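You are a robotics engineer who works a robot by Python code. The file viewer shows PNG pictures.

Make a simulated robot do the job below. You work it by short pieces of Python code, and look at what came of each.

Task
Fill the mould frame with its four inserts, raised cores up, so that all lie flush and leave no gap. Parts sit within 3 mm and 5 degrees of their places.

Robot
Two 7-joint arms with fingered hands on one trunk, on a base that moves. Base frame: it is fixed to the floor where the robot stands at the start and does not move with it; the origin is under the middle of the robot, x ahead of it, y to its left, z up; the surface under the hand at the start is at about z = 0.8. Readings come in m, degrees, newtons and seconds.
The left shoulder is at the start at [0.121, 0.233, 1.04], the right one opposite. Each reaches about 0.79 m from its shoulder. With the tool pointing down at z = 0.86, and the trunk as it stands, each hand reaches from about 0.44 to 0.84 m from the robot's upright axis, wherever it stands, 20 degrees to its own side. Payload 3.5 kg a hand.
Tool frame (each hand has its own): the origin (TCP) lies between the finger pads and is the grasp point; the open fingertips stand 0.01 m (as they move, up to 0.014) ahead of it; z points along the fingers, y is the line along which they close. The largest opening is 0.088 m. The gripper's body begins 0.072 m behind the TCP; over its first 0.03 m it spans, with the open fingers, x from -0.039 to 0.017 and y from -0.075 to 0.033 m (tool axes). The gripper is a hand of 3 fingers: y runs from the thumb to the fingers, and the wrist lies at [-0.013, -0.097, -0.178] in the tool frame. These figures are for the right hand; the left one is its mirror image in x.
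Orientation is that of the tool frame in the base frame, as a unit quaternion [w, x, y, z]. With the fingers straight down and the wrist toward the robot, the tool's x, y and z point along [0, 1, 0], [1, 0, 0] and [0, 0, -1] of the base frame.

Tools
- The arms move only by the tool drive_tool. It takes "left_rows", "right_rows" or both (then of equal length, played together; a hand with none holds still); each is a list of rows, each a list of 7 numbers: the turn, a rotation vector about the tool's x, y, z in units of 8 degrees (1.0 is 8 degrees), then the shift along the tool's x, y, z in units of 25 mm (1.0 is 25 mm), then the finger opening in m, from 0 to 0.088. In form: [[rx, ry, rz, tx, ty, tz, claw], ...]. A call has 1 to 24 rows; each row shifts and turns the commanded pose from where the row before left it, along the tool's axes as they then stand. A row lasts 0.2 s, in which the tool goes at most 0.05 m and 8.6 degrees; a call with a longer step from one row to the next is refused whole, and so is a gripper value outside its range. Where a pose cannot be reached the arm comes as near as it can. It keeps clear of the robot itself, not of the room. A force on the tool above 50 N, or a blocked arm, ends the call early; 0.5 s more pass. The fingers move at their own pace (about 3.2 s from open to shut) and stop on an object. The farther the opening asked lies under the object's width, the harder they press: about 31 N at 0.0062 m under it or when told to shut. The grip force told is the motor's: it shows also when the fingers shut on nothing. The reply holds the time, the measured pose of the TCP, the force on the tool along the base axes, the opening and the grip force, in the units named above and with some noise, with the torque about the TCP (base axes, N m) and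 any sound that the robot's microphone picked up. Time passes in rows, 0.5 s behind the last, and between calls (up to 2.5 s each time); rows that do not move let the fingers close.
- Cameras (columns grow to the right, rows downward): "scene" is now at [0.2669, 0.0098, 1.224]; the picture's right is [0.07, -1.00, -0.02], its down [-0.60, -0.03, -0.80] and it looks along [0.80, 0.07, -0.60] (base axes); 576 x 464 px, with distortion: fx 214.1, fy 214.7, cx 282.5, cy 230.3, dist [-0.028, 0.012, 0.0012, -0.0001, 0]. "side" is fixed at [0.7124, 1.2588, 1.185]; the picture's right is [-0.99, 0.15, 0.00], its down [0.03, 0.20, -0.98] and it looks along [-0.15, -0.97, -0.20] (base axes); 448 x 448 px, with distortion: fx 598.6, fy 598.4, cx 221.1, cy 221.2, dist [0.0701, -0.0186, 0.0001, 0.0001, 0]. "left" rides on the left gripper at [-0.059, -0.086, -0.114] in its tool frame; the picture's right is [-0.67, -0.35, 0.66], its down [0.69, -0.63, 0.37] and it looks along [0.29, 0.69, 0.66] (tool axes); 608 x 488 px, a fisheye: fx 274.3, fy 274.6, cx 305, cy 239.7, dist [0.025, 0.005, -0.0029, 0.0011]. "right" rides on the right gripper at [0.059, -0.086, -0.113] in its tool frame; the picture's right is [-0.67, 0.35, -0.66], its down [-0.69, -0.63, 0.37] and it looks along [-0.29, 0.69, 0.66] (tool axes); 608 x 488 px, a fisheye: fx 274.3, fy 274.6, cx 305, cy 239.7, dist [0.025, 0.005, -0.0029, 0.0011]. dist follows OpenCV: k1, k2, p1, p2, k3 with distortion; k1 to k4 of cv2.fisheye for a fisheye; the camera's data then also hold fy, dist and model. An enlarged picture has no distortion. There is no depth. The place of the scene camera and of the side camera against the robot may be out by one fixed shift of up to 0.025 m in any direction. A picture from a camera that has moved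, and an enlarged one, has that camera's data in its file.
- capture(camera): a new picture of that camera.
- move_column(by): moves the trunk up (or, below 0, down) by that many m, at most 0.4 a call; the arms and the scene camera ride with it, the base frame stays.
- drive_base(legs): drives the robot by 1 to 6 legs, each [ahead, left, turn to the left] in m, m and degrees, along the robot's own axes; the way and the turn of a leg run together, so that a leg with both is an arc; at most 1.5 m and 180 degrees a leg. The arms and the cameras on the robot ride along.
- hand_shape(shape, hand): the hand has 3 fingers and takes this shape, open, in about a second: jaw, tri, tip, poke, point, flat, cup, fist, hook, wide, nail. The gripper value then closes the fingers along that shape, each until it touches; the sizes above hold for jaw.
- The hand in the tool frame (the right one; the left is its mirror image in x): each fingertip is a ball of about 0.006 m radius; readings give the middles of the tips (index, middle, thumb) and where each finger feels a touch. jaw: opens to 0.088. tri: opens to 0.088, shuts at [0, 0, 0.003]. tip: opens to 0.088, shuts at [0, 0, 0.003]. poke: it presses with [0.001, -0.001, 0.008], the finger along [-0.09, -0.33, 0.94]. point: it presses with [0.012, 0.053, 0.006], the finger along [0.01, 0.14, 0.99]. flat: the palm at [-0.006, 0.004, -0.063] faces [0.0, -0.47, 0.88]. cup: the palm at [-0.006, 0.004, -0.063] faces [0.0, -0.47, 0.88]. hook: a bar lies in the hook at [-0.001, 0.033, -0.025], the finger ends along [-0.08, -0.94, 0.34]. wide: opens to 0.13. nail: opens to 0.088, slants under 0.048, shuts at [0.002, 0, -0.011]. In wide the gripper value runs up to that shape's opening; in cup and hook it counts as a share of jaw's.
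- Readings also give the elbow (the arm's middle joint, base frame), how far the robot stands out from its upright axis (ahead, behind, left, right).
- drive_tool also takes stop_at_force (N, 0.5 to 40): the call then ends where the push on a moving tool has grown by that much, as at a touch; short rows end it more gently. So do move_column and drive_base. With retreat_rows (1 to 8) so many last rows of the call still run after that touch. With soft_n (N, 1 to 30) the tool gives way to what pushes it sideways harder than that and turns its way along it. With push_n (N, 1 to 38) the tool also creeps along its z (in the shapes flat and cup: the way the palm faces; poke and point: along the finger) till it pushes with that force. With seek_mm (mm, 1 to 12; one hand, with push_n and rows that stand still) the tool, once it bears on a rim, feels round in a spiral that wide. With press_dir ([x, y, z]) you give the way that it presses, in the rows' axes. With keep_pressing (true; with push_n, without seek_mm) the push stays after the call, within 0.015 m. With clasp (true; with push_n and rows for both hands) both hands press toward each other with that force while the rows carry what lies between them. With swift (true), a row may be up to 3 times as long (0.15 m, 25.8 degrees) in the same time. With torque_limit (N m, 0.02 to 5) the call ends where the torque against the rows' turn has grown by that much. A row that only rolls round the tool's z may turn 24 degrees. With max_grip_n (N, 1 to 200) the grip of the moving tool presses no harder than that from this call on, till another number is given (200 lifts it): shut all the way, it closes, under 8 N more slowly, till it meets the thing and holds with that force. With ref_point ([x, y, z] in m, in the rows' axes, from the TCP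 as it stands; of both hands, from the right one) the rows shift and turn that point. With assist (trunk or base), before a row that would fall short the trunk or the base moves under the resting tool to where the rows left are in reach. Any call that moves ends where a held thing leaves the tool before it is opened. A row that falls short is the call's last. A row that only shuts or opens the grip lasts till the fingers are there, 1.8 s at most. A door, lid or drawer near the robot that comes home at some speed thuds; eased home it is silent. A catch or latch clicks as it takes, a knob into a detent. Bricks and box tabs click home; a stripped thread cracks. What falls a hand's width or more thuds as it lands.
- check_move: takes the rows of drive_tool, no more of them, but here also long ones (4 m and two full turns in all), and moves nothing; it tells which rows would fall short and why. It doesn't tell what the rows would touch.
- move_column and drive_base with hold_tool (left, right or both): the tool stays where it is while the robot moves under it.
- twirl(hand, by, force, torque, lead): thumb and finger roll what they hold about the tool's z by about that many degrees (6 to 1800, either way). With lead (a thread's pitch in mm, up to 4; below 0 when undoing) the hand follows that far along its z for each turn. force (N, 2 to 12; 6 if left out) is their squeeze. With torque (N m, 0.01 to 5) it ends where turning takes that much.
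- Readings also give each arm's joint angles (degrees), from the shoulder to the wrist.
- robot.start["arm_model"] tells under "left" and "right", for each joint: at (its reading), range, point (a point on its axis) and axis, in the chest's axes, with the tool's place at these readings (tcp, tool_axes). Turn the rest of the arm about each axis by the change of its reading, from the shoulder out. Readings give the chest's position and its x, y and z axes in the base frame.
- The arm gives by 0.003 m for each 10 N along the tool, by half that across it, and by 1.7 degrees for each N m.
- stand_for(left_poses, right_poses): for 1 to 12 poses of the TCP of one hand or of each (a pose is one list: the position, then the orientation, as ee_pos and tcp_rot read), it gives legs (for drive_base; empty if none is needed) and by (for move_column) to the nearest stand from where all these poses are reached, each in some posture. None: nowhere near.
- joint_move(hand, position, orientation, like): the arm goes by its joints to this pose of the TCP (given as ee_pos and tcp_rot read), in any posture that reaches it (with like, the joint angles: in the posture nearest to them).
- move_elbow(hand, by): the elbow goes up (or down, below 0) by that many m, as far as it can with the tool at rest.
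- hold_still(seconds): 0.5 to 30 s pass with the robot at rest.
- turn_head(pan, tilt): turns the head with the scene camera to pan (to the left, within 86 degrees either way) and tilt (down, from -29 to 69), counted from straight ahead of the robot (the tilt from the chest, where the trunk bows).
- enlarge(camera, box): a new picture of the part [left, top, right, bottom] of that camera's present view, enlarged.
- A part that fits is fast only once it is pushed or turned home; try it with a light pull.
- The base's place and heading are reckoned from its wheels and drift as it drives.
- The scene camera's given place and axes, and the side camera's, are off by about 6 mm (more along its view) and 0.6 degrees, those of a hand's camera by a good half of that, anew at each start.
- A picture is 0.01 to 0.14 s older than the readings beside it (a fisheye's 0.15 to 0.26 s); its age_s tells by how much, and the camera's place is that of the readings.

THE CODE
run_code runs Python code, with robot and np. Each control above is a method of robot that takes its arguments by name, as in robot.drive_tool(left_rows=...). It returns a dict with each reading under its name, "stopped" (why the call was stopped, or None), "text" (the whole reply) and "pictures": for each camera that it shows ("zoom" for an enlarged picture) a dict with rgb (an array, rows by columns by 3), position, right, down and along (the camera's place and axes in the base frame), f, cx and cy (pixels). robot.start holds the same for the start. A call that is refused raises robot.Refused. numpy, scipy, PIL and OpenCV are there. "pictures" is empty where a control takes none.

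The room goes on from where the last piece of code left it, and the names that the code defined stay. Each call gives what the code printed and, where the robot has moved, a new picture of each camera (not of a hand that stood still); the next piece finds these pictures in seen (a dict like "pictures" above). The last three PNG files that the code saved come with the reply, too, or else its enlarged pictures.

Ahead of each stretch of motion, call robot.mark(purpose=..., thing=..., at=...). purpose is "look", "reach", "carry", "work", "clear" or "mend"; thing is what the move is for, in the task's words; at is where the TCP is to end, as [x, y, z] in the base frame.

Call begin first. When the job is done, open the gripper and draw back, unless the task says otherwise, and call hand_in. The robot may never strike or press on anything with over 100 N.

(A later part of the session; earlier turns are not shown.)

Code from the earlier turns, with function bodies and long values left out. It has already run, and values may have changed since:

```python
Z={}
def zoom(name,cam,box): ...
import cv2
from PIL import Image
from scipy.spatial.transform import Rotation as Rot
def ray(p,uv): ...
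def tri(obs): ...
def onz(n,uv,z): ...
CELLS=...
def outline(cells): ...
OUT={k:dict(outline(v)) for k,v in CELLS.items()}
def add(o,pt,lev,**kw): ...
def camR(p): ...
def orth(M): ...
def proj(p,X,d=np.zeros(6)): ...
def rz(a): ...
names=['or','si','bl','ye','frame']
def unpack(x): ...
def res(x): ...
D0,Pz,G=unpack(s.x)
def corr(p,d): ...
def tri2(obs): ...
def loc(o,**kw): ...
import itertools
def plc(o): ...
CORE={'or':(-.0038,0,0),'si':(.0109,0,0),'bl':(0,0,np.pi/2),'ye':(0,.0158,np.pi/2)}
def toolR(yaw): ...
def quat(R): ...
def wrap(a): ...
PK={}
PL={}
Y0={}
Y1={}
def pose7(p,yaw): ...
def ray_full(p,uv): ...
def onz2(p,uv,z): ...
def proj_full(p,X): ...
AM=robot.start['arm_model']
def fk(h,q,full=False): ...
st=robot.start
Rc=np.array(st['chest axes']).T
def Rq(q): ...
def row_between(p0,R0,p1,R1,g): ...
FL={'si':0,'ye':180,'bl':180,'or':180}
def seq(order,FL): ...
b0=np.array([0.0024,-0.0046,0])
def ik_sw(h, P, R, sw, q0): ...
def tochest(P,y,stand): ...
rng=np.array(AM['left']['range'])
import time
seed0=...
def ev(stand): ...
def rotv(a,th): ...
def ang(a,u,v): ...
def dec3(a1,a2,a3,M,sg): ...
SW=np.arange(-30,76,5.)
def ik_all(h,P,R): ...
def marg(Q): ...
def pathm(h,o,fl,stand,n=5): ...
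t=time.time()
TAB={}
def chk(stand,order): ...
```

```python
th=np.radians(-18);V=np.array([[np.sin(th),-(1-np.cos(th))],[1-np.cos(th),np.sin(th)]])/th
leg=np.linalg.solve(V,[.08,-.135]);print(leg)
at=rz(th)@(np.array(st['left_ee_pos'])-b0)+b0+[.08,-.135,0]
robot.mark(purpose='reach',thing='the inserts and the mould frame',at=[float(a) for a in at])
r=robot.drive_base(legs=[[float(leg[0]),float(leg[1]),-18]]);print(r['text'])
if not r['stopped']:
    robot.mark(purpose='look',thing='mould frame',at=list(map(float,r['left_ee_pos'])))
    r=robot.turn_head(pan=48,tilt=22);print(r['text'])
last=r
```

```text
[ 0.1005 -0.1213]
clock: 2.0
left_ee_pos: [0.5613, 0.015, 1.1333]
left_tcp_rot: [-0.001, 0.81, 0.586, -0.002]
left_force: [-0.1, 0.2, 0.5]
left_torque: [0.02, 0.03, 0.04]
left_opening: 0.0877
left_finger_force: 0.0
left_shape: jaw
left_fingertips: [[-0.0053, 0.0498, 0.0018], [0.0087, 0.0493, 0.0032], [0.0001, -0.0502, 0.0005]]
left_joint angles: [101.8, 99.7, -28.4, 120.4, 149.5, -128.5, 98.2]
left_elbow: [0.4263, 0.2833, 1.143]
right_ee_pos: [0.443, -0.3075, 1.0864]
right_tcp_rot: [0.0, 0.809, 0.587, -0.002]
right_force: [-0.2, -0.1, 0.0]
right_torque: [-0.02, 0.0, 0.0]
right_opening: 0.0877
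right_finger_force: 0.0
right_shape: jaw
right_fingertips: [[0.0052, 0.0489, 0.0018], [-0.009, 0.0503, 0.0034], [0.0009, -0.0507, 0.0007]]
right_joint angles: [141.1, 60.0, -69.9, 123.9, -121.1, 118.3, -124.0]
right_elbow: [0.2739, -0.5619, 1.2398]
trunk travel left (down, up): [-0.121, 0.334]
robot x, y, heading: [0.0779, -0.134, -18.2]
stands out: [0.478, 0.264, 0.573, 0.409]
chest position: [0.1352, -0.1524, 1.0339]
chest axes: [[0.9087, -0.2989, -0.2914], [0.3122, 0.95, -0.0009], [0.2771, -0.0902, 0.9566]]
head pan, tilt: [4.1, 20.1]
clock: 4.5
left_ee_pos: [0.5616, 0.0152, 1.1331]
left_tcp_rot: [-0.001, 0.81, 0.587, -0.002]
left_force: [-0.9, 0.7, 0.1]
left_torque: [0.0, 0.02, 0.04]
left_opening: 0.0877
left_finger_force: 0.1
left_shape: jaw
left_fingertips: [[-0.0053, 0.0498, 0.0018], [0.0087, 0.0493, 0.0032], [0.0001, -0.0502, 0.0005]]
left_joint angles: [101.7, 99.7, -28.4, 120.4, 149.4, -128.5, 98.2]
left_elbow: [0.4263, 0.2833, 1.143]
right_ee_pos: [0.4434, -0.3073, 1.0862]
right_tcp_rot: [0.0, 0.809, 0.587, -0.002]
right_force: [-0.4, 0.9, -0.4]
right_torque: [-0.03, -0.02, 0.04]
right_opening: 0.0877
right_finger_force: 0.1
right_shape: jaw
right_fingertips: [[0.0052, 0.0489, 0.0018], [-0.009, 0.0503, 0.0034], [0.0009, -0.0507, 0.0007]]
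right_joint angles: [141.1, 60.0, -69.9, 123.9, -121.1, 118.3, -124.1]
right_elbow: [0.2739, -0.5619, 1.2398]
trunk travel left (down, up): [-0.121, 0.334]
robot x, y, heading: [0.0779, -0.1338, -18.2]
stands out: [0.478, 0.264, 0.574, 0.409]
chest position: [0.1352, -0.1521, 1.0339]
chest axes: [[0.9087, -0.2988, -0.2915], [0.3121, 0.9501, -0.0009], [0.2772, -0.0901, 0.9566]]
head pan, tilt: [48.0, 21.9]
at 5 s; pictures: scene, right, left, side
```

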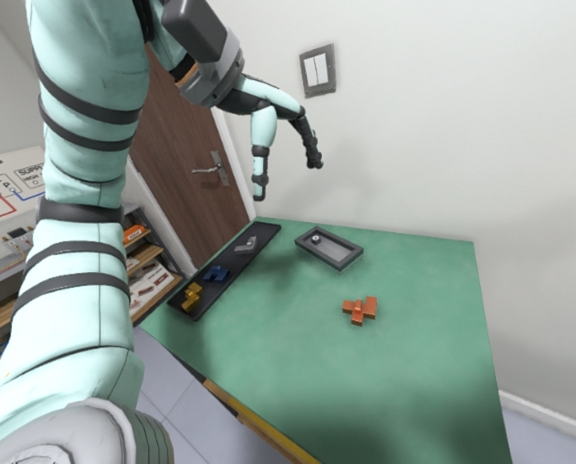

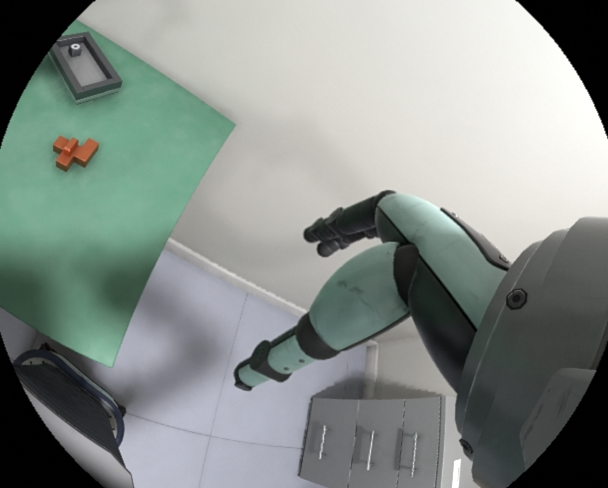

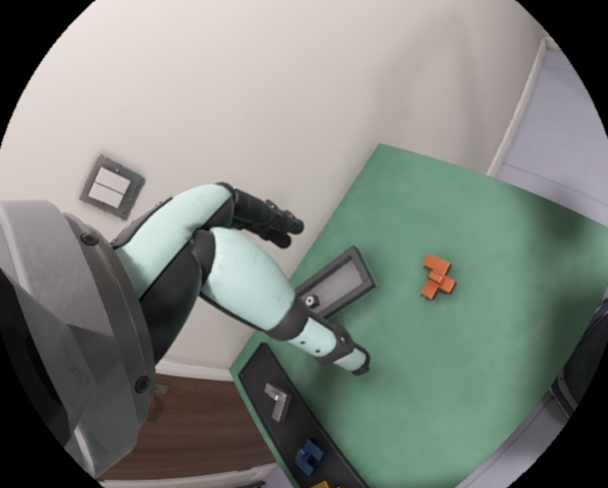

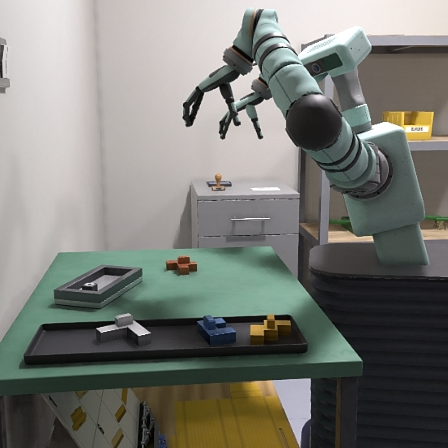

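```python
from scipy.ndimage import map_coordinates, gaussian_filter
PAR={'geo':np.array([.0218,.00065,.017,.016,.026,.0115,.0025,.82]),   # pitch, inset, thickness, core h, l, w, taper h, top scale
     'fgeo':np.array([.1816,.0944,.029,.012,.0003,.0015,.0006,.0015]), # L,W,H,floor,gap,chamfer,sprue inset,foot
     'odo':np.zeros(3)}
for k in 'rlcs': PAR['cam_'+k]=D0[k].copy()
for o in names: PAR[o]=np.array([*Pz[o][:2],G[3] if o in('or','frame') else G[4],0,0,Pz[o][2]])
def poseRT(v): return Rot.from_rotvec([v[3],v[4],0]).as_matrix()@rz(v[5]),v[:3]
def rect(a,b,z,cx=0,cy=0): return np.array([[cx+a,cy+b,z],[cx-a,cy+b,z],[cx-a,cy-b,z],[cx+a,cy-b,z]])
def loop(P): return [(P[i],P[(i+1)%len(P)]) for i in range(len(P))]
def model(o,Pm):
    c,g,h,ch,cl,cw,th,ts=Pm['geo'];E=[];B=[]
    if o=='frame':
        L,W,H,fl,gp,cf,si,ft=Pm['fgeo'];a,b=3.5*c+gp,1.5*c+gp
        t=rect(L/2,W/2,H);m=rect(L/2,W/2,fl);bt=rect(L/2,W/2,ft)
        E+=loop(t)+loop(m)+list(zip(t,m))+loop(bt)
        E+=loop(rect(a,b,H-cf))+loop(rect(a,b,fl))
        s=c/2-si;s1=rect(s,s,H-.001,2*c);s0=rect(s,s,fl,2*c)
        E+=loop(s0)+loop(s1)+list(zip(s0,s1))
        B=[([-L/2,-W/2,ft],[L/2,W/2,fl]),([2*c-s,-s,fl],[2*c+s,s,H-.001])]
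        for d,z in((0,H-cf),(cf,H)):
            B+=[([-L/2,b+d,ft],[L/2,W/2,z]),([-L/2,-W/2,ft],[L/2,-b-d,z]),([a+d,-W/2,ft],[L/2,W/2,z]),([-L/2,-W/2,ft],[-a-d,W/2,z])]
    else:
        xy=np.array([np.array(p)*c+n*g for p,n in OUT[o].items()])
        t=np.c_[xy,np.full(len(xy),h)];bt=np.c_[xy,np.zeros(len(xy))]
        E+=loop(t)+loop(bt)+list(zip(t,bt))
        cx,cy,a=CORE[o];cx,cy=np.array([cx,cy])+Pm.get('core_'+o,np.zeros(2));a,b=(cl/2,cw/2) if a==0 else (cw/2,cl/2)
        c0=rect(a,b,h,cx,cy);c1=rect(a,b,h+ch-th,cx,cy);c2=rect(a*ts,b*ts,h+ch,cx,cy)
        E+=loop(c0)+loop(c1)+loop(c2)+list(zip(c0,c1))
        B=[([cx-a,cy-b,h-.001],[cx+a,cy+b,h+ch-th]),([cx-a*ts,cy-b*ts,h],[cx+a*ts,cy+b*ts,h+ch])]
        for p,q in itertools.combinations(CELLS[o],2):
            if abs(p[0]-q[0])+abs(p[1]-q[1])==1:
                lo=np.minimum(p,q)*c-c/2+g;hi=np.maximum(p,q)*c+c/2-g;B.append(([*lo,0],[*hi,h]))
    return np.array(E),np.array(B)
def vcam(v,Pm):
    p=v['p'];R0=v.setdefault('R0',orth(camR(p)));d=Pm['cam_'+v['cam']]+Pm.get(v['shot'],0)
    R=R0@Rot.from_rotvec(d[3:]).as_matrix();o=p['position']+R0@d[:3]
    if v.get('old'):
        w=Pm['odo'];Rw=rz(w[2]);ctr=np.array([.7,.1,0]);R=Rw@R;o=Rw@(o-ctr)+ctr+[w[0],w[1],0]
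    return R,o
def vproj(v,X,Ro):
    Y=(X-Ro[1])@Ro[0];p=v['p']
    return np.stack([p['cx']+p['f']*Y[...,0]/Y[...,2],p['cy']+p['f']*Y[...,1]/Y[...,2]],-1)
def kind(o): return o.split('@')[0]
def samples(v,o,Pm,step=7):
    Ro=vcam(v,Pm);E,_=model(kind(o),Pm);R,t=poseRT(Pm[o]);Ew=E@R.T+t;uv=vproj(v,Ew,Ro);I=[];S=[]
    dep=((Ew-Ro[1])@Ro[0])[...,2]
    for i in range(len(E)):
        if dep[i].min()<.02: continue
        l=np.linalg.norm(uv[i,1]-uv[i,0]);n=min(int(l/step),200)
        if n>=1: I+=[i]*n;S+=list(.06+.88*(np.arange(n)+.5)/n)
    I=np.array(I,int);S=np.array(S);X=Ew[I,0]*(1-S[:,None])+Ew[I,1]*S[:,None];U=vproj(v,X,Ro)
    H,W=v['p']['rgb'].shape[:2];ok=(U[:,0]>8)&(U[:,0]<W-8)&(U[:,1]>8)&(U[:,1]<H-8)
    for o2 in v['objs']+v.get('occ',[]):
        _,B=model(kind(o2),Pm);R2,t2=poseRT(Pm[o2]);x=(X-t2)@R2;d=(Ro[1]-X)@R2
        with np.errstate(all='ignore'):
            a=(B[None,:,0]+3e-5-x[:,None])/d[:,None];b=(B[None,:,1]-3e-5-x[:,None])/d[:,None]
        t0=np.minimum(a,b).max(-1);t1=np.maximum(a,b).min(-1);ok&=~((t1>np.maximum(t0,0))).any(1)
    if v.get('mask') is not None:
        ui=np.clip(U.round().astype(int),0,[W-1,H-1]);ok&=~v['mask'][ui[:,1],ui[:,0]]
    d=uv[I,1]-uv[I,0];N=np.c_[-d[:,1],d[:,0]]/np.linalg.norm(d,axis=1)[:,None]
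    return I[ok],S[ok],U[ok],N[ok]
def match(v,o,Pm,k,thr=.012):
    I,S,U,N=samples(v,o,Pm)
    if len(I)==0: return I,S,U,N
    if 'im' not in v: v['im']=gaussian_filter(np.sqrt(v['p']['rgb']/255.),(.7,.7,0))
    ts=np.arange(-k-1,k+1.01,.5);Tn=np.c_[N[:,1],-N[:,0]]
    Q=U[:,None,None]+N[:,None,None]*ts[None,:,None,None]+Tn[:,None,None]*np.arange(-3,4,1.5)[None,None,:,None]
    pr=np.stack([map_coordinates(v['im'][...,ch],[Q[...,1],Q[...,0]],order=1,mode='nearest').mean(-1) for ch in range(3)],-1)
    g=np.linalg.norm(pr[:,2:]-pr[:,:-2],axis=-1);tt=ts[1:-1]
    pk=np.zeros_like(g,bool);pk[:,1:-1]=(g[:,1:-1]>=g[:,:-2])&(g[:,1:-1]>=g[:,2:])
    j=np.argmax(pk*g*np.exp(-.5*(tt/(k*.8))**2),1);n=np.arange(len(j));ok=pk[n,j]&(g[n,j]>thr);j=np.clip(j,1,len(tt)-2)
    a,b,c_=g[n,j-1],g[n,j],g[n,j+1];off=tt[j]+.25*(a-c_)/(a-2*b+c_-1e-9)
    return I[ok],S[ok],(U+N*off[:,None])[ok],N[ok]
def fit(views,free,ks=(8,4,2.5,2.5),verbose=True,sig=2.):
    # free: name -> (prior mean or None, sigma); sigma 0 = fixed
    for n in free: PAR.setdefault(n,np.zeros(len(free[n][1])))
    mu={n:(PAR[n].copy() if m is None else np.array(m,float)) for n,(m,s) in free.items()};sg={n:np.array(s,float) for n,(m,s) in free.items()}
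    idx={n:np.nonzero(sg[n])[0] for n in free}
    def put(x):
        Pm=dict(PAR);i=0
        for n in free:
            a=mu[n].copy();a[idx[n]]+=x[i:i+len(idx[n])]*sg[n][idx[n]];Pm[n]=a;i+=len(idx[n])
        return Pm
    x=np.concatenate([((PAR[n]-mu[n])[idx[n]]/sg[n][idx[n]]) for n in free])
    for k in ks:
        Pm=put(x);M=[(v,o,match(v,o,Pm,k*v.get('ks',1))) for v in views for o in v['objs']]
        def er(x):
            Pm=put(x);cache={};cc={};out=[]
            for v,o,(I,S,U,N) in M:
                if o not in cache:
                    R,t=poseRT(Pm[o]);cache[o]=model(kind(o),Pm)[0]@R.T+t
                if id(v) not in cc: cc[id(v)]=vcam(v,Pm)
                Ew=cache[o];X=Ew[I,0]*(1-S[:,None])+Ew[I,1]*S[:,None]
                out.append(((vproj(v,X,cc[id(v)])-U)*N).sum(1)/v.get('ks',1))
            return out
        for it in range(2):
            e=np.concatenate(er(x));J=np.stack([(np.concatenate(er(x+1e-4*np.eye(len(x))[i]))-e)/1e-4 for i in range(len(x))],1);dx=np.zeros(len(x))
            for _ in range(8):
                w=1/(1+((e+J@dx)/max(.7,k/4))**2)/sig**2;Hs=J.T@(J*w[:,None])+np.eye(len(x));dx=-np.linalg.solve(Hs,J.T@(w*e)+x)
            x=x+dx
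    PAR.update(put(x));sdv=np.sqrt(np.diag(np.linalg.inv(Hs)));i=0
    if verbose:
        print(' '.join('%s/%s:%d,%.2f'%(v['name'],o,len(e),np.median(np.abs(e))) for (v,o,_),e in zip(M,er(x)) if len(e)))
        for n in free:
            s=np.zeros(len(sg[n]));s[idx[n]]=sdv[i:i+len(idx[n])]*sg[n][idx[n]];i+=len(idx[n])
            sc_=np.array([1e3]*3+[57.2958]*3) if len(s)==6 else np.array([1e3,1e3,57.2958]) if n=='odo' else 1e3
            print(n,(PAR[n]*sc_).round(2),'+-',(s*sc_).round(2))
def overlay(v,scale=1):
    im=np.ascontiguousarray(v['p']['rgb']).copy()
    if scale!=1: im=cv2.resize(im,None,fx=scale,fy=scale,interpolation=cv2.INTER_CUBIC)
    for o in v['objs']:
        for u in samples(v,o,PAR)[2]: cv2.circle(im,tuple(int(a) for a in np.round(((u+.5)*scale-.5)*16)),14,(255,0,255),-1,cv2.LINE_AA,4)
    return im
def sheet(ims,fn,cols=3):
    H=max(i.shape[0] for i in ims);W=max(i.shape[1] for i in ims);cols=min(cols,len(ims));rows=-(-len(ims)//cols);S=np.zeros((H*rows,W*cols,3),np.uint8)
    for k,i in enumerate(ims): S[k//cols*H:k//cols*H+i.shape[0],k%cols*W:k%cols*W+i.shape[1]]=i
    Image.fromarray(S).save(fn)
OLD=[]
for n,p in Z.items():
    o=n[2:];o='frame' if o in('fa','fb') else o
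    if n=='r_ye': continue
    OLD.append(dict(name=n,p=p,cam=n[0],shot='none',old=n[0]!='s',objs=[o]))
deg=np.pi/180
CAMP={'cam_l':(np.zeros(6),[.003]*3+[.35*deg]*3),'cam_r':(np.zeros(6),[.003]*3+[.35*deg]*3),'cam_c':(np.zeros(6),[.015]*3+[.6*deg]*3),'cam_s':(np.zeros(6),[.015]*3+[.6*deg]*3)}
FLAT=[.01,.01,.005,0,0,.1]
GEO={'geo':(None,[.0005,.0005,.001,.001,.001,.001,.001,.05]),'fgeo':(None,[.003,.003,.001,.001,.0005,.0005,.0005,.0005])}
COR={'core_'+o:(np.zeros(2),[.001,.001]) for o in names[:4]}
t=time.time()
fit(OLD,{**CAMP,**{o:(None,FLAT) for o in names},**GEO,**COR},ks=(4,2.5,2.5));print(time.time()-t)
sheet([overlay(v) for v in OLD if v['name'] in('r_fa','l_frame','s_fa','r_or','l_ye','s_si')],'ov.png')
```

```text
r_frame/frame:616,0.13 l_frame/frame:472,0.22 s_frame/frame:319,0.19 r_or/or:356,0.28 l_or/or:250,0.26 c_or/or:229,0.25 l_si/si:253,0.22 l_bl/bl:327,0.31 l_ye/ye:379,0.14 s_si/si:236,0.38 s_bl/bl:212,0.38 s_ye/ye:218,0.29 r_si/si:210,0.27 r_bl/bl:229,0.43 c_bl/bl:222,0.40 c_ye/ye:262,0.32 s_or/or:165,0.34 r_fa/frame:603,0.10 r_fb/frame:594,0.14 s_fa/frame:385,0.25
cam_l [-0.87  1.41 -2.14 -0.32  0.03  0.27] +- [1.97 1.87 1.93 0.13 0.09 0.13]
cam_r [ 1.11 -0.1   1.18 -0.01 -0.36  0.05] +- [2.   1.91 1.88 0.13 0.08 0.13]
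cam_c [-0.35 -3.99 19.59 -0.15  0.41  0.31] +- [2.29 1.91 2.12 0.1  0.18 0.12]
cam_s [-12.07  10.62   8.72   0.28  -0.23   0.14] +- [4.38 1.7  5.86 0.03 0.19 0.06]
or [623.62 -43.82 801.6    0.     0.     3.75] +- [2.32 2.27 1.88 0.   0.   0.21]
si [736.07 322.33 805.44   0.     0.    23.39] +- [2.61 2.38 1.87 0.   0.   0.22]
bl [612.46 358.25 805.63   0.     0.    11.96] +- [2.3  2.27 1.87 0.   0.   0.22]
ye [512.72 353.44 805.68   0.     0.   -11.32] +- [2.11 2.17 1.87 0.   0.   0.2 ]
frame [794.64  83.49 801.53   0.     0.    64.49] +- [2.75 2.37 1.9  0.   0.   0.2 ]
geo [ 21.78   0.37  16.94  16.11  25.44  11.66   2.37 817.9 ] +- [0.11 0.02 0.09 0.1  0.15 0.08 0.1  5.62]
fgeo [182.13  94.91  28.95  11.39   0.18   1.04   0.32   1.66] +- [0.88 0.47 0.42 0.41 0.05 0.04 0.05 0.41]
core_or [-0.34 -0.09] +- [0.09 0.06]
core_si [0.11 0.04] +- [0.13 0.09]
core_bl [0.35 0.14] +- [0.08 0.08]
core_ye [-0.05 -0.41] +- [0.06 0.11]
1.4929587841033936
at 5 s; pictures: ov.png
```

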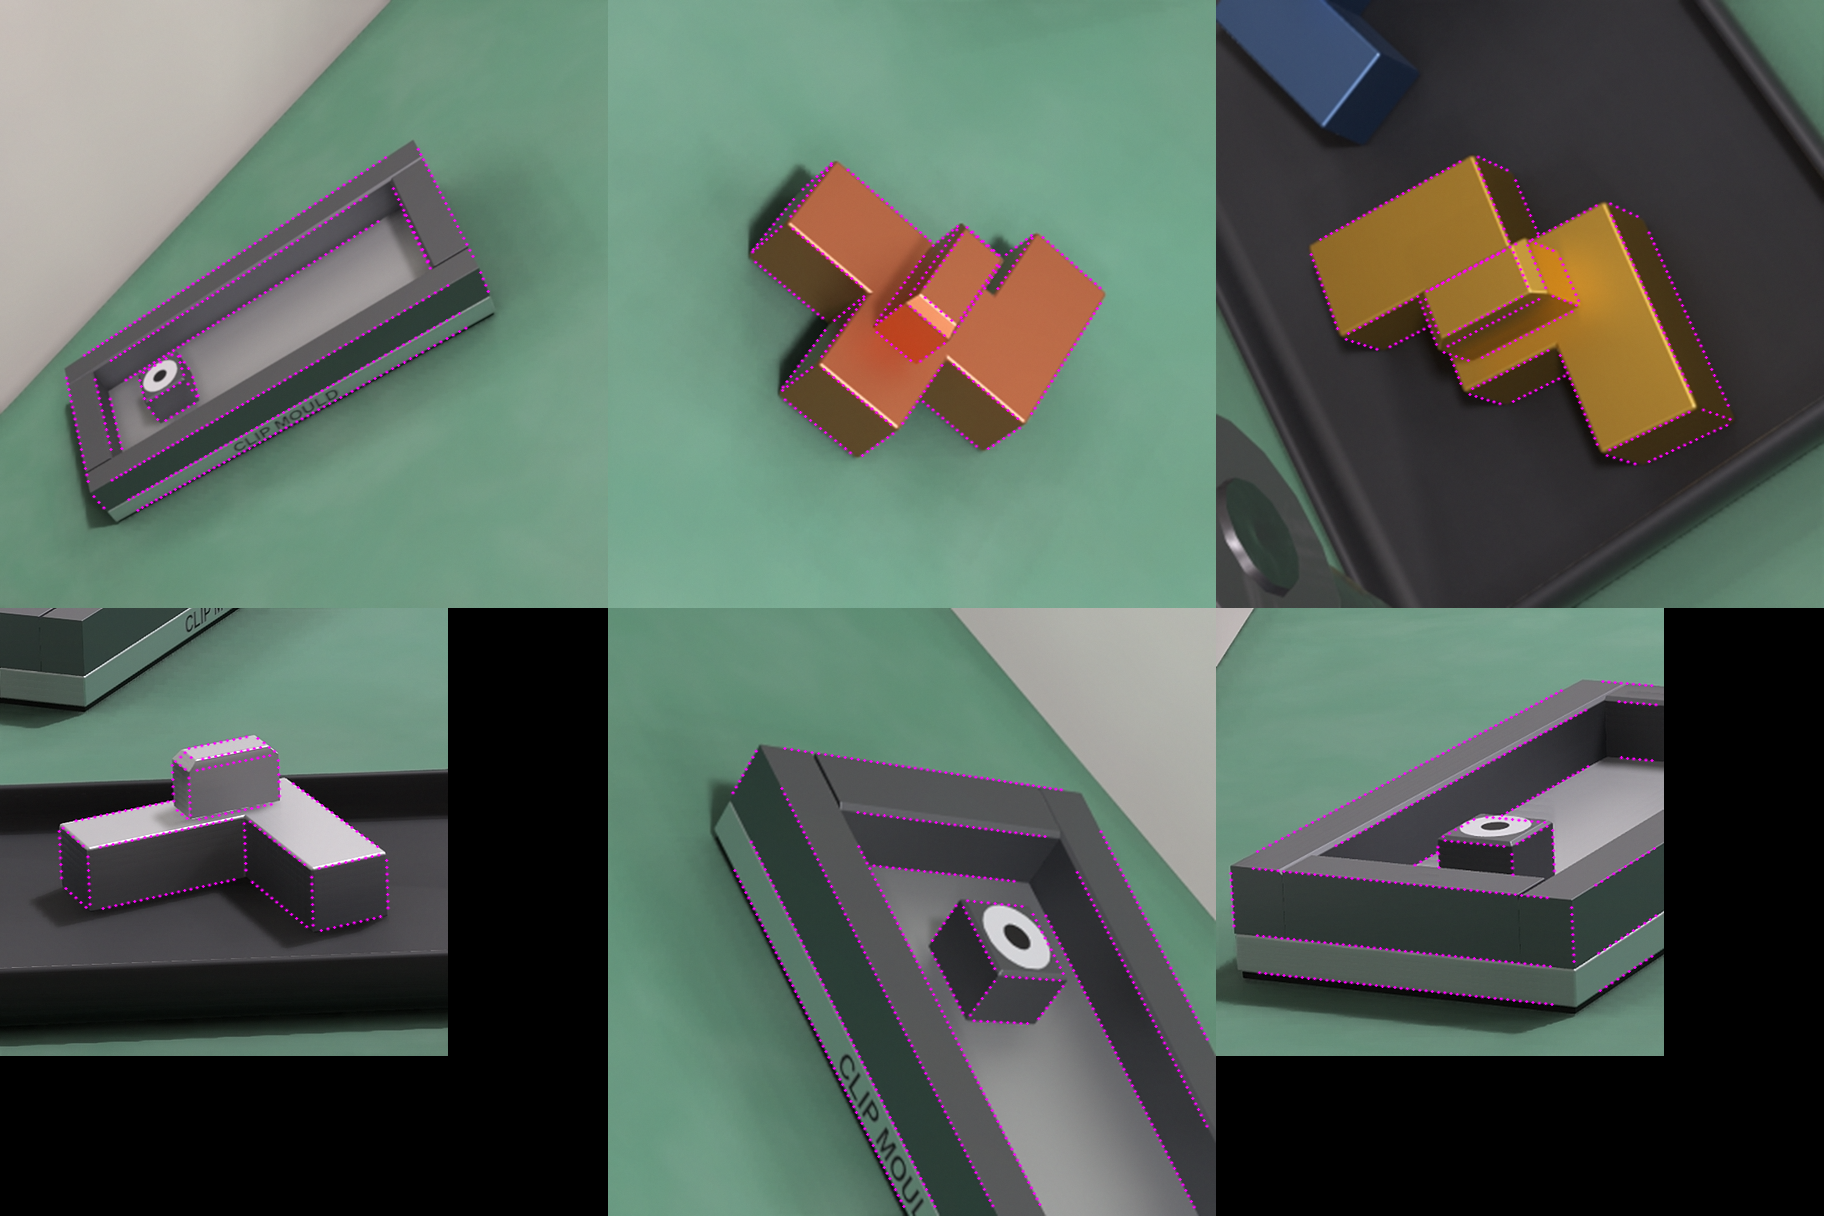

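```python
CN={'l':'left','r':'right','d':'scene','s':'side'}
PAR['cam_d']=PAR['cam_c'].copy()
def snap(cam,shot,target,objs=None,pad=1.25,minw=None,X=None,occ=[],ks=1):
    full=FULL.get((cam,shot))
    if full is None: full=FULL[cam,shot]=robot.capture(camera=CN[cam])['pictures'][CN[cam]]
    if X is None:
        R,t=poseRT(PAR[target]);X=model(kind(target),PAR)[0].reshape(-1,3)@R.T+t
    U=proj_full(corr(full,PAR['cam_'+cam]),X);H,W=full['rgb'].shape[:2]
    m=(U.max(0)+U.min(0))/2;w=min(max((U.max(0)-U.min(0)).max()*pad,minw or 60),H-2)/2
    m=np.clip(m,w,[W-w,H-w]);box=[int(m[0]-w),int(m[1]-w),int(m[0]+w),int(m[1]+w)]
    p=robot.enlarge(camera=CN[cam],box=box)['pictures']['zoom']
    return dict(name='%s%s_%s'%(cam,shot,target),p=p,cam=cam,shot='sh_%s%s'%(cam,shot),objs=objs or [target],occ=occ,ks=ks)
FULL={}
V1=[snap('l',1,o) for o in('or','frame','si','bl')]+[snap('d',1,o) for o in names]+[snap('r',1,'or')]
for v in V1: print(v['name'],v['p']['f'],v['p']['position'],v['p']['along'])
sheet([overlay(v) for v in V1],'ov.png',4)
```

```text
l1_or 2092.8 [ 0.4614 -0.015   1.2466] [ 0.7473  0.0534 -0.6623]
l1_frame 1366.5 [ 0.4614 -0.015   1.2466] [ 0.7473  0.0534 -0.6623]
l1_si 1868.8 [ 0.4614 -0.015   1.2466] [ 0.7473  0.0534 -0.6623]
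l1_bl 1422.1 [ 0.4614 -0.015   1.2466] [ 0.7473  0.0534 -0.6623]
d1_or 1623.5 [ 0.3222 -0.1182  1.232 ] [ 0.6762  0.503  -0.5383]
d1_si 1643.6 [ 0.3222 -0.1182  1.232 ] [ 0.6762  0.503  -0.5383]
d1_bl 1639.1 [ 0.3222 -0.1182  1.232 ] [ 0.6762  0.503  -0.5383]
d1_ye 1628.0 [ 0.3222 -0.1182  1.232 ] [ 0.6762  0.503  -0.5383]
d1_frame 1130.5 [ 0.3222 -0.1182  1.232 ] [ 0.6762  0.503  -0.5383]
r1_or 1070.0 [ 0.3817 -0.225   1.2005] [ 0.5699 -0.4874 -0.6616]
at 5 s; pictures: none, as the robot has not moved
```

View /workdir/runs/start0/ov.png

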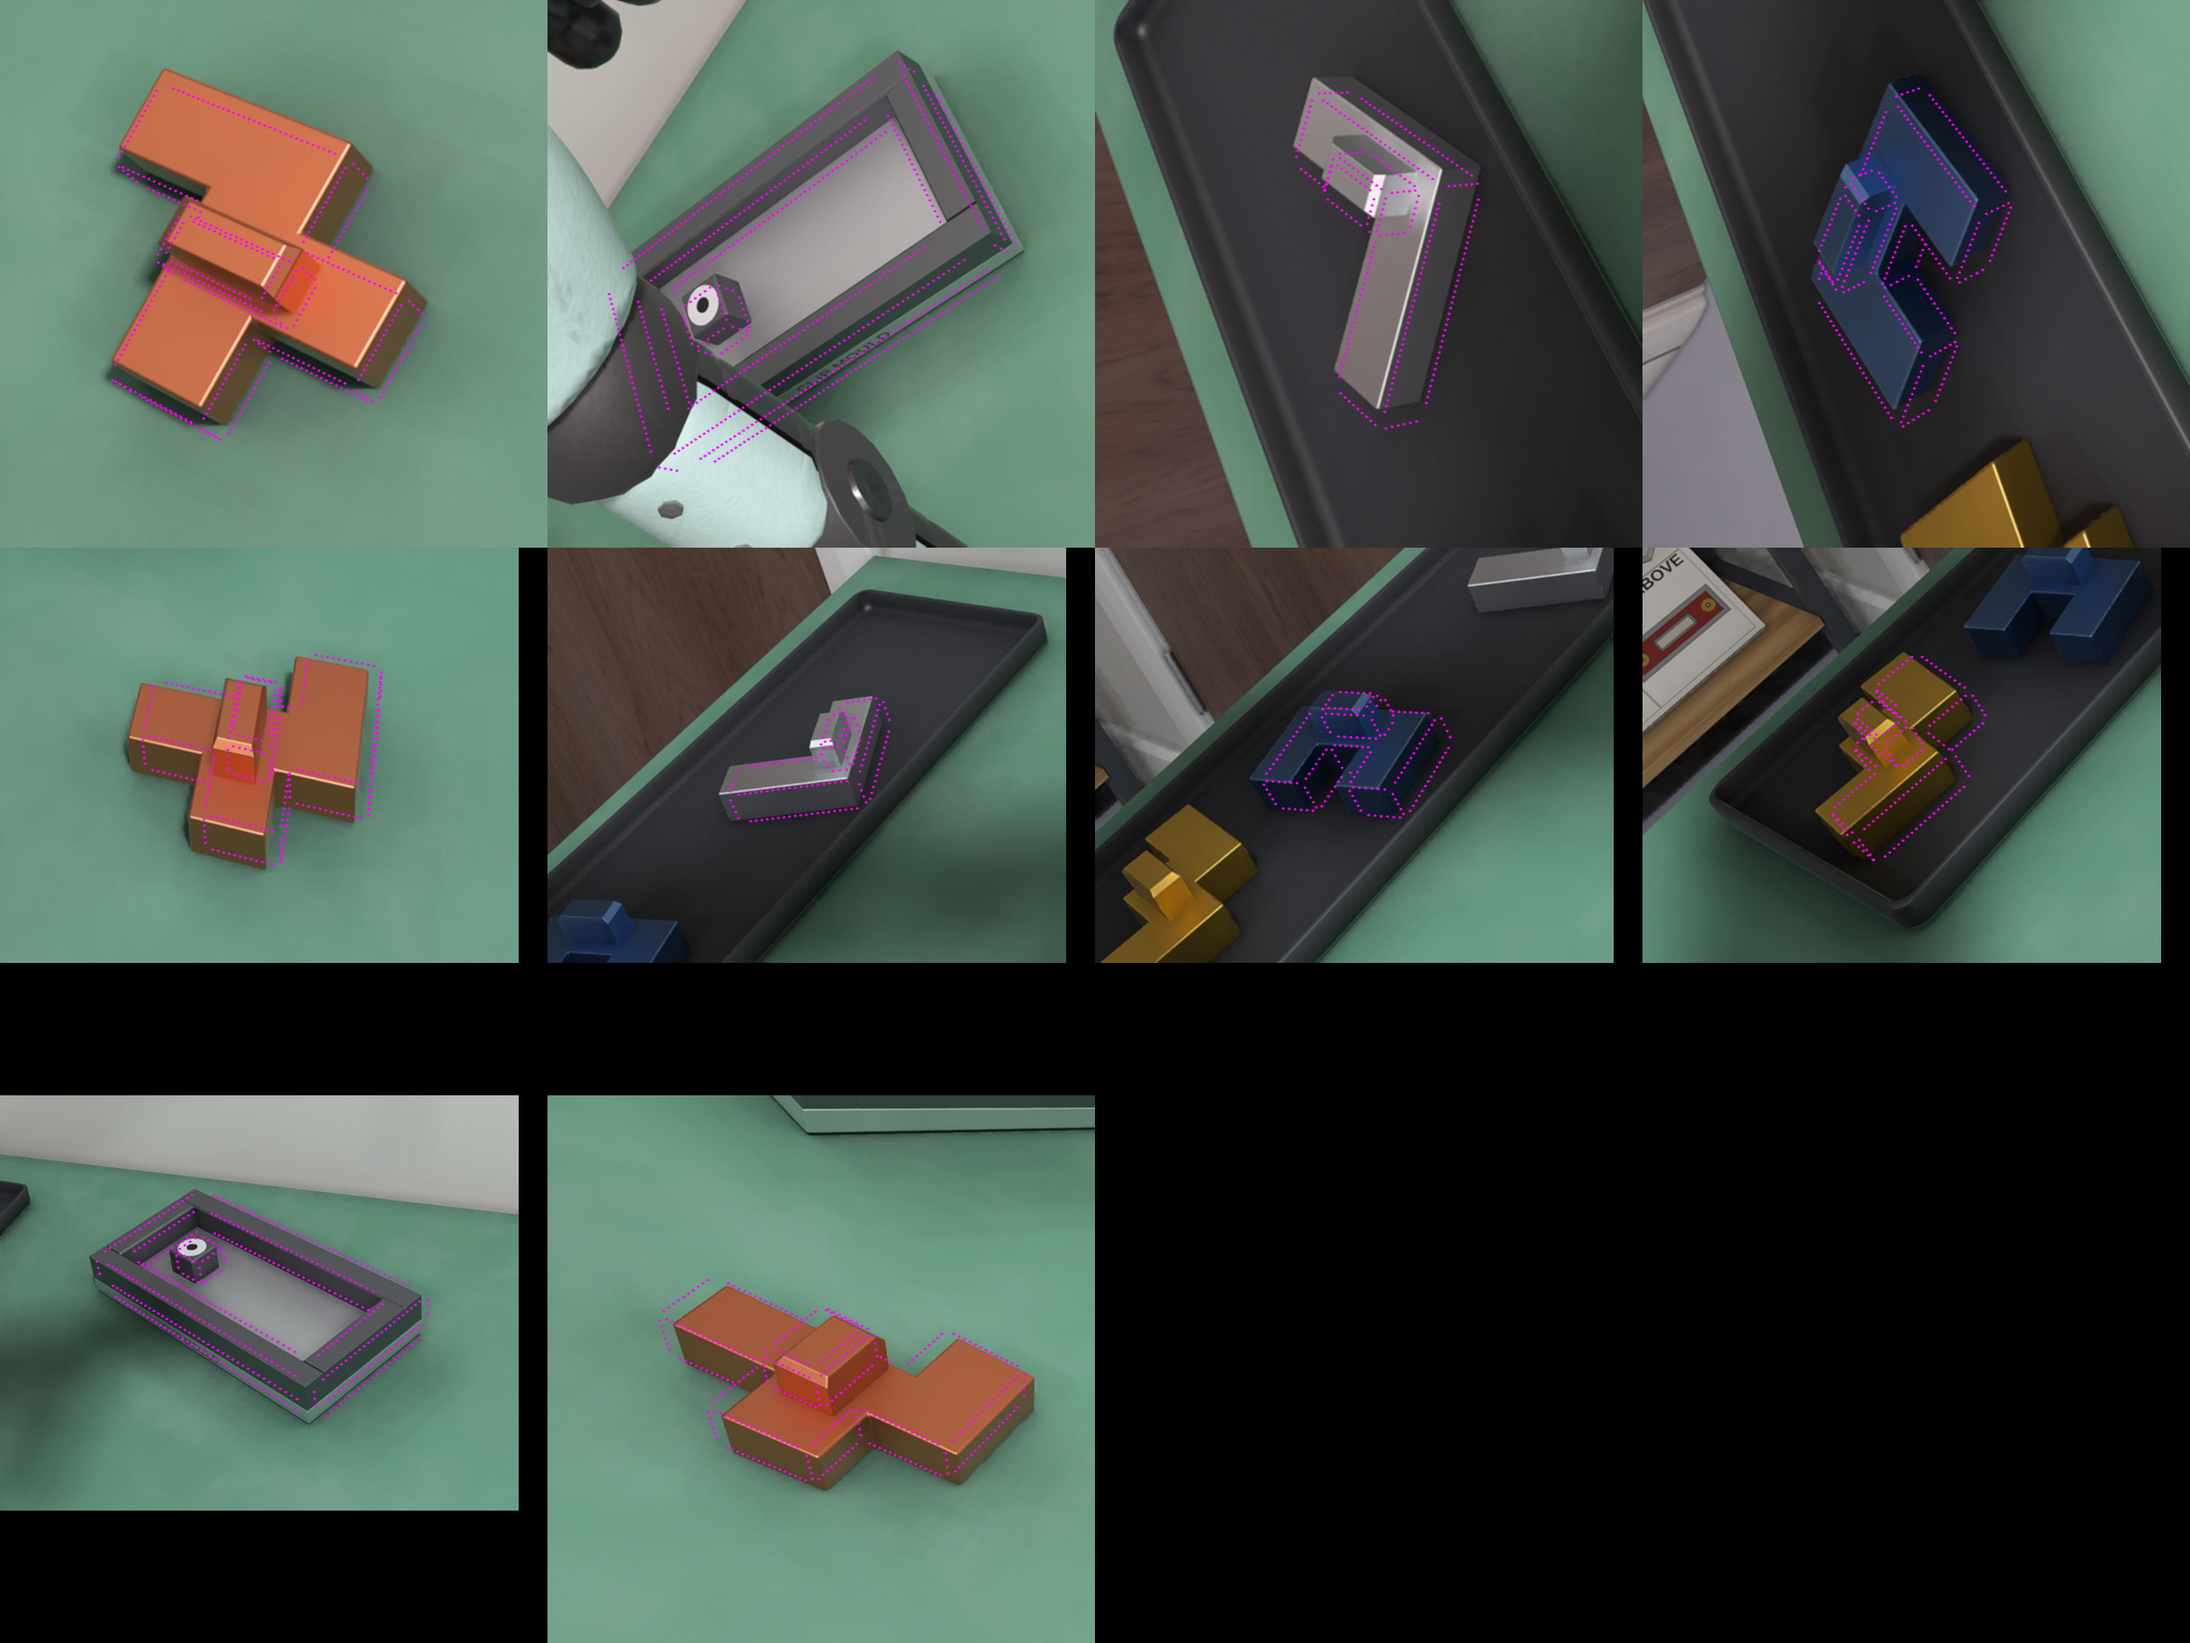

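```python
_match=match
def match(v,o,Pm,k,thr=.012):
    if k<15: return _match(v,o,Pm,k,thr)
    I,S,U,N=samples(v,o,Pm)
    if len(I)<20: return I[:0],S[:0],U[:0],N[:0]
    if 'gx' not in v:
        im=gaussian_filter(np.sqrt(v['p']['rgb']/255.),(1.2,1.2,0));v['gy'],v['gx']=np.gradient(im,axis=(0,1))
    H,W=v['gx'].shape[:2];k=int(k);d=np.stack(np.meshgrid(np.arange(-k,k+1),np.arange(-k,k+1)),-1).reshape(-1,2)
    sub=slice(None,None,max(1,len(I)//200))
    Q=np.clip(U[sub].round().astype(int)[None]+d[:,None],0,[W-1,H-1])
    g=np.linalg.norm(v['gx'][Q[...,1],Q[...,0]]*N[sub][None,:,0,None]+v['gy'][Q[...,1],Q[...,0]]*N[sub][None,:,1,None],axis=-1)
    b=d[np.minimum(g,.03).mean(1).argmax()];v['shift']=b
    return I,S,U+b,N
SH=[.0003]*3+[.05*deg]*3
ALL=OLD+V1
def shots(vs): return {v['shot']:(np.zeros(6),SH) for v in vs if v['shot']!='none' and v['cam']!='s'}
CAMP['cam_d']=CAMP['cam_c']
ODO={'odo':(np.zeros(3),[.005,.005,.5*deg])}
fit(ALL,{**CAMP,**ODO,**{o:(None,FLAT) for o in names},**shots(ALL)},ks=(35,6,3),verbose=False)
fit(ALL,{**CAMP,**ODO,**{o:(None,FLAT) for o in names},**GEO,**COR,**shots(ALL)},ks=(3,2.5))
```

```text
r_frame/frame:615,0.13 l_frame/frame:473,0.22 s_frame/frame:319,0.18 r_or/or:357,0.28 l_or/or:251,0.29 c_or/or:228,0.25 l_si/si:253,0.27 l_bl/bl:328,0.34 l_ye/ye:378,0.22 s_si/si:234,0.37 s_bl/bl:212,0.43 s_ye/ye:215,0.30 r_si/si:211,0.42 r_bl/bl:228,0.36 c_bl/bl:222,0.38 c_ye/ye:262,0.32 s_or/or:164,0.36 r_fa/frame:603,0.12 r_fb/frame:595,0.15 s_fa/frame:385,0.30 l1_or/or:428,0.45 l1_frame/frame:514,0.18 l1_si/si:257,0.24 l1_bl/bl:280,0.38 d1_or/or:301,0.25 d1_si/si:136,0.32 d1_bl/bl:173,0.50 d1_ye/ye:196,0.39 d1_frame/frame:424,0.12 r1_or/or:318,0.27
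cam_l [-0.54  2.3  -2.92 -0.33 -0.    0.14] +- [1.88 1.84 1.83 0.12 0.08 0.12]
cam_r [ 1.61  0.44  0.62  0.06 -0.36 -0.06] +- [2.04 1.9  1.8  0.12 0.07 0.12]
cam_c [ 0.5  -4.12 18.83 -0.16  0.32  0.21] +- [2.3  1.91 2.01 0.1  0.17 0.11]
cam_s [-15.1   10.35   8.75   0.29  -0.11   0.17] +- [4.58 1.72 6.19 0.03 0.18 0.05]
cam_d [ 7.17 -3.98 19.52 -0.21  0.42  0.28] +- [1.99 1.76 2.05 0.08 0.16 0.11]
odo [ 0.2  -3.17 -0.27] +- [1.14 1.33 0.05]
or [623.53 -47.05 801.31   0.     0.     3.64] +- [2.04 1.95 1.83 0.   0.   0.19]
si [737.02 319.49 805.03   0.     0.    23.24] +- [2.54 2.63 1.82 0.   0.   0.2 ]
bl [613.27 355.84 805.23   0.     0.    11.84] +- [2.37 2.63 1.82 0.   0.   0.2 ]
ye [513.3  351.27 805.29   0.     0.   -11.46] +- [2.27 2.58 1.82 0.   0.   0.19]
frame [795.29  80.08 801.23   0.     0.    64.37] +- [2.46 2.23 1.85 0.   0.   0.18]
geo [ 21.82   0.35  16.96  16.18  25.45  11.73   2.43 821.06] +- [0.1  0.02 0.09 0.09 0.13 0.07 0.08 4.33]
fgeo [182.48  95.17  28.98  11.4    0.21   1.03   0.32   1.65] +- [0.82 0.43 0.42 0.41 0.04 0.04 0.04 0.41]
core_or [-0.38 -0.03] +- [0.06 0.04]
core_si [0.22 0.1 ] +- [0.11 0.07]
core_bl [0.33 0.19] +- [0.07 0.08]
core_ye [-0.09 -0.4 ] +- [0.06 0.1 ]
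sh_l1 [ 0.4   0.29  0.05 -0.03  0.05 -0.03] +- [0.26 0.26 0.26 0.04 0.03 0.04]
sh_d1 [ 0.   -0.    0.01 -0.    0.    0.  ] +- [0.3  0.3  0.3  0.05 0.05 0.05]
sh_r1 [ 0.14 -0.26  0.08  0.02  0.03  0.07] +- [0.28 0.27 0.27 0.04 0.04 0.04]
at 5 s; pictures: none, as the robot has not moved
```

```python
from scipy.interpolate import BSpline
def cur(r=None):
    r=r or last;return np.array(r['left_ee_pos']),Rq(r['left_tcp_rot'])
def plan(P1,R1,g,via=[],start=None,vmax=.042,wmax=8.3,nmin=3,rot=(0,1),gfun=None):
    p0,R0=start or cur();C=np.array([p0,*via,P1]);k=min(2,len(C)-1)
    sp=BSpline(np.r_[[0]*k,np.linspace(0,1,len(C)-k+1),[1]*k],C,k);u=np.linspace(0,1,400);X=sp(u)
    s=np.r_[0,np.cumsum(np.linalg.norm(np.diff(X,axis=0),axis=1))]+u*1e-6;rv=Rot.from_matrix(R0.T@R1).as_rotvec()
    f=np.clip((s/s[-1]-rot[0])/(rot[1]-rot[0]),0,1)
    cost=np.r_[0,np.cumsum(np.maximum(np.diff(s)/vmax,np.diff(f)*np.degrees(np.linalg.norm(rv))/wmax))]
    n=nmin
    while True:
        w=np.minimum(1,np.minimum(np.arange(1,n+1),np.arange(n,0,-1))/2.5)
        if w.sum()>=cost[-1]: break
        n+=1
    uu=np.interp(np.cumsum(w)/w.sum()*cost[-1],cost,u);rows=[];p,R=p0,R0
    for i,a in enumerate(uu):
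        p2=sp(a);R2=R0@Rot.from_rotvec(rv*np.interp(a,u,f)).as_matrix();rows.append(row_between(p,R,p2,R2,g if gfun is None else gfun(i,p2)));p,R=p2,R2
    return rows
def brief(r):
    p,R=cur(r);y=np.degrees(np.arctan2(R[1,1],R[0,1]))
    print('t',r['clock'],'stop',r['stopped'],'pos',p,'yaw %.2f'%y,'z-axis',R[:,2].round(3),'F',r['left_force'],'T',r['left_torque'],'open',r['left_opening'],'grip',r['left_finger_force'],'\n  q',r['left_joint angles'],'elbow',r['left_elbow'],'chest',r['chest position'],'\n  tips',r['left_fingertips'])
    known=set(st.keys())
    for k in r:
        if k not in known: print('  ',k,':',r[k])
def run(rows,check=True,**kw):
    global last
    if check:
        t=robot.check_move(left_rows=rows)['text']
        if not t.startswith('every row'): print('NOT RUN:',t);return None
    last=robot.drive_tool(left_rows=rows,**kw);brief(last);return last
def grasp_pose(o,zoff=.0115):
    R,t=poseRT(PAR[o]);cxy=np.array(CORE[o][:2])+PAR['core_'+o]
    return R@[*cxy,PAR['geo'][2]+zoff]+t,toolR(PAR[o][5]+CORE[o][2]+np.radians(90+FL[o]))
P,R=grasp_pose('ye');print(P)
robot.mark(purpose='reach',thing='yellow insert',at=list(map(float,P)))
rows=plan(P+[0,0,.04],R,.032,via=[P+[0,-.02,.16]]);print(len(rows))
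run(rows)
```

```text
[0.5163 0.3664 0.8337]
13
t 8.8 stop None pos [0.5155 0.3664 0.8767] yaw -11.36 z-axis [ 0.006 -0.001 -1.   ] F [0.4, -0.1, -0.2] T [0.02, 0.01, 0.0] open 0.0307 grip 0.2 
  q [-2.9, 44.5, 79.5, 111.6, 123.6, -140.6, 33.2] elbow [0.2527, 0.3042, 0.8402] chest [0.1348, -0.1511, 1.0349] 
  tips [[-0.0048, 0.022, 0.0043], [0.0094, 0.0224, 0.0026], [-0.0002, -0.0225, 0.0026]]
   left joints allow a turn about the tool's z of : [60.0, -110.0]
at 9 s; pictures: scene, left, side
```

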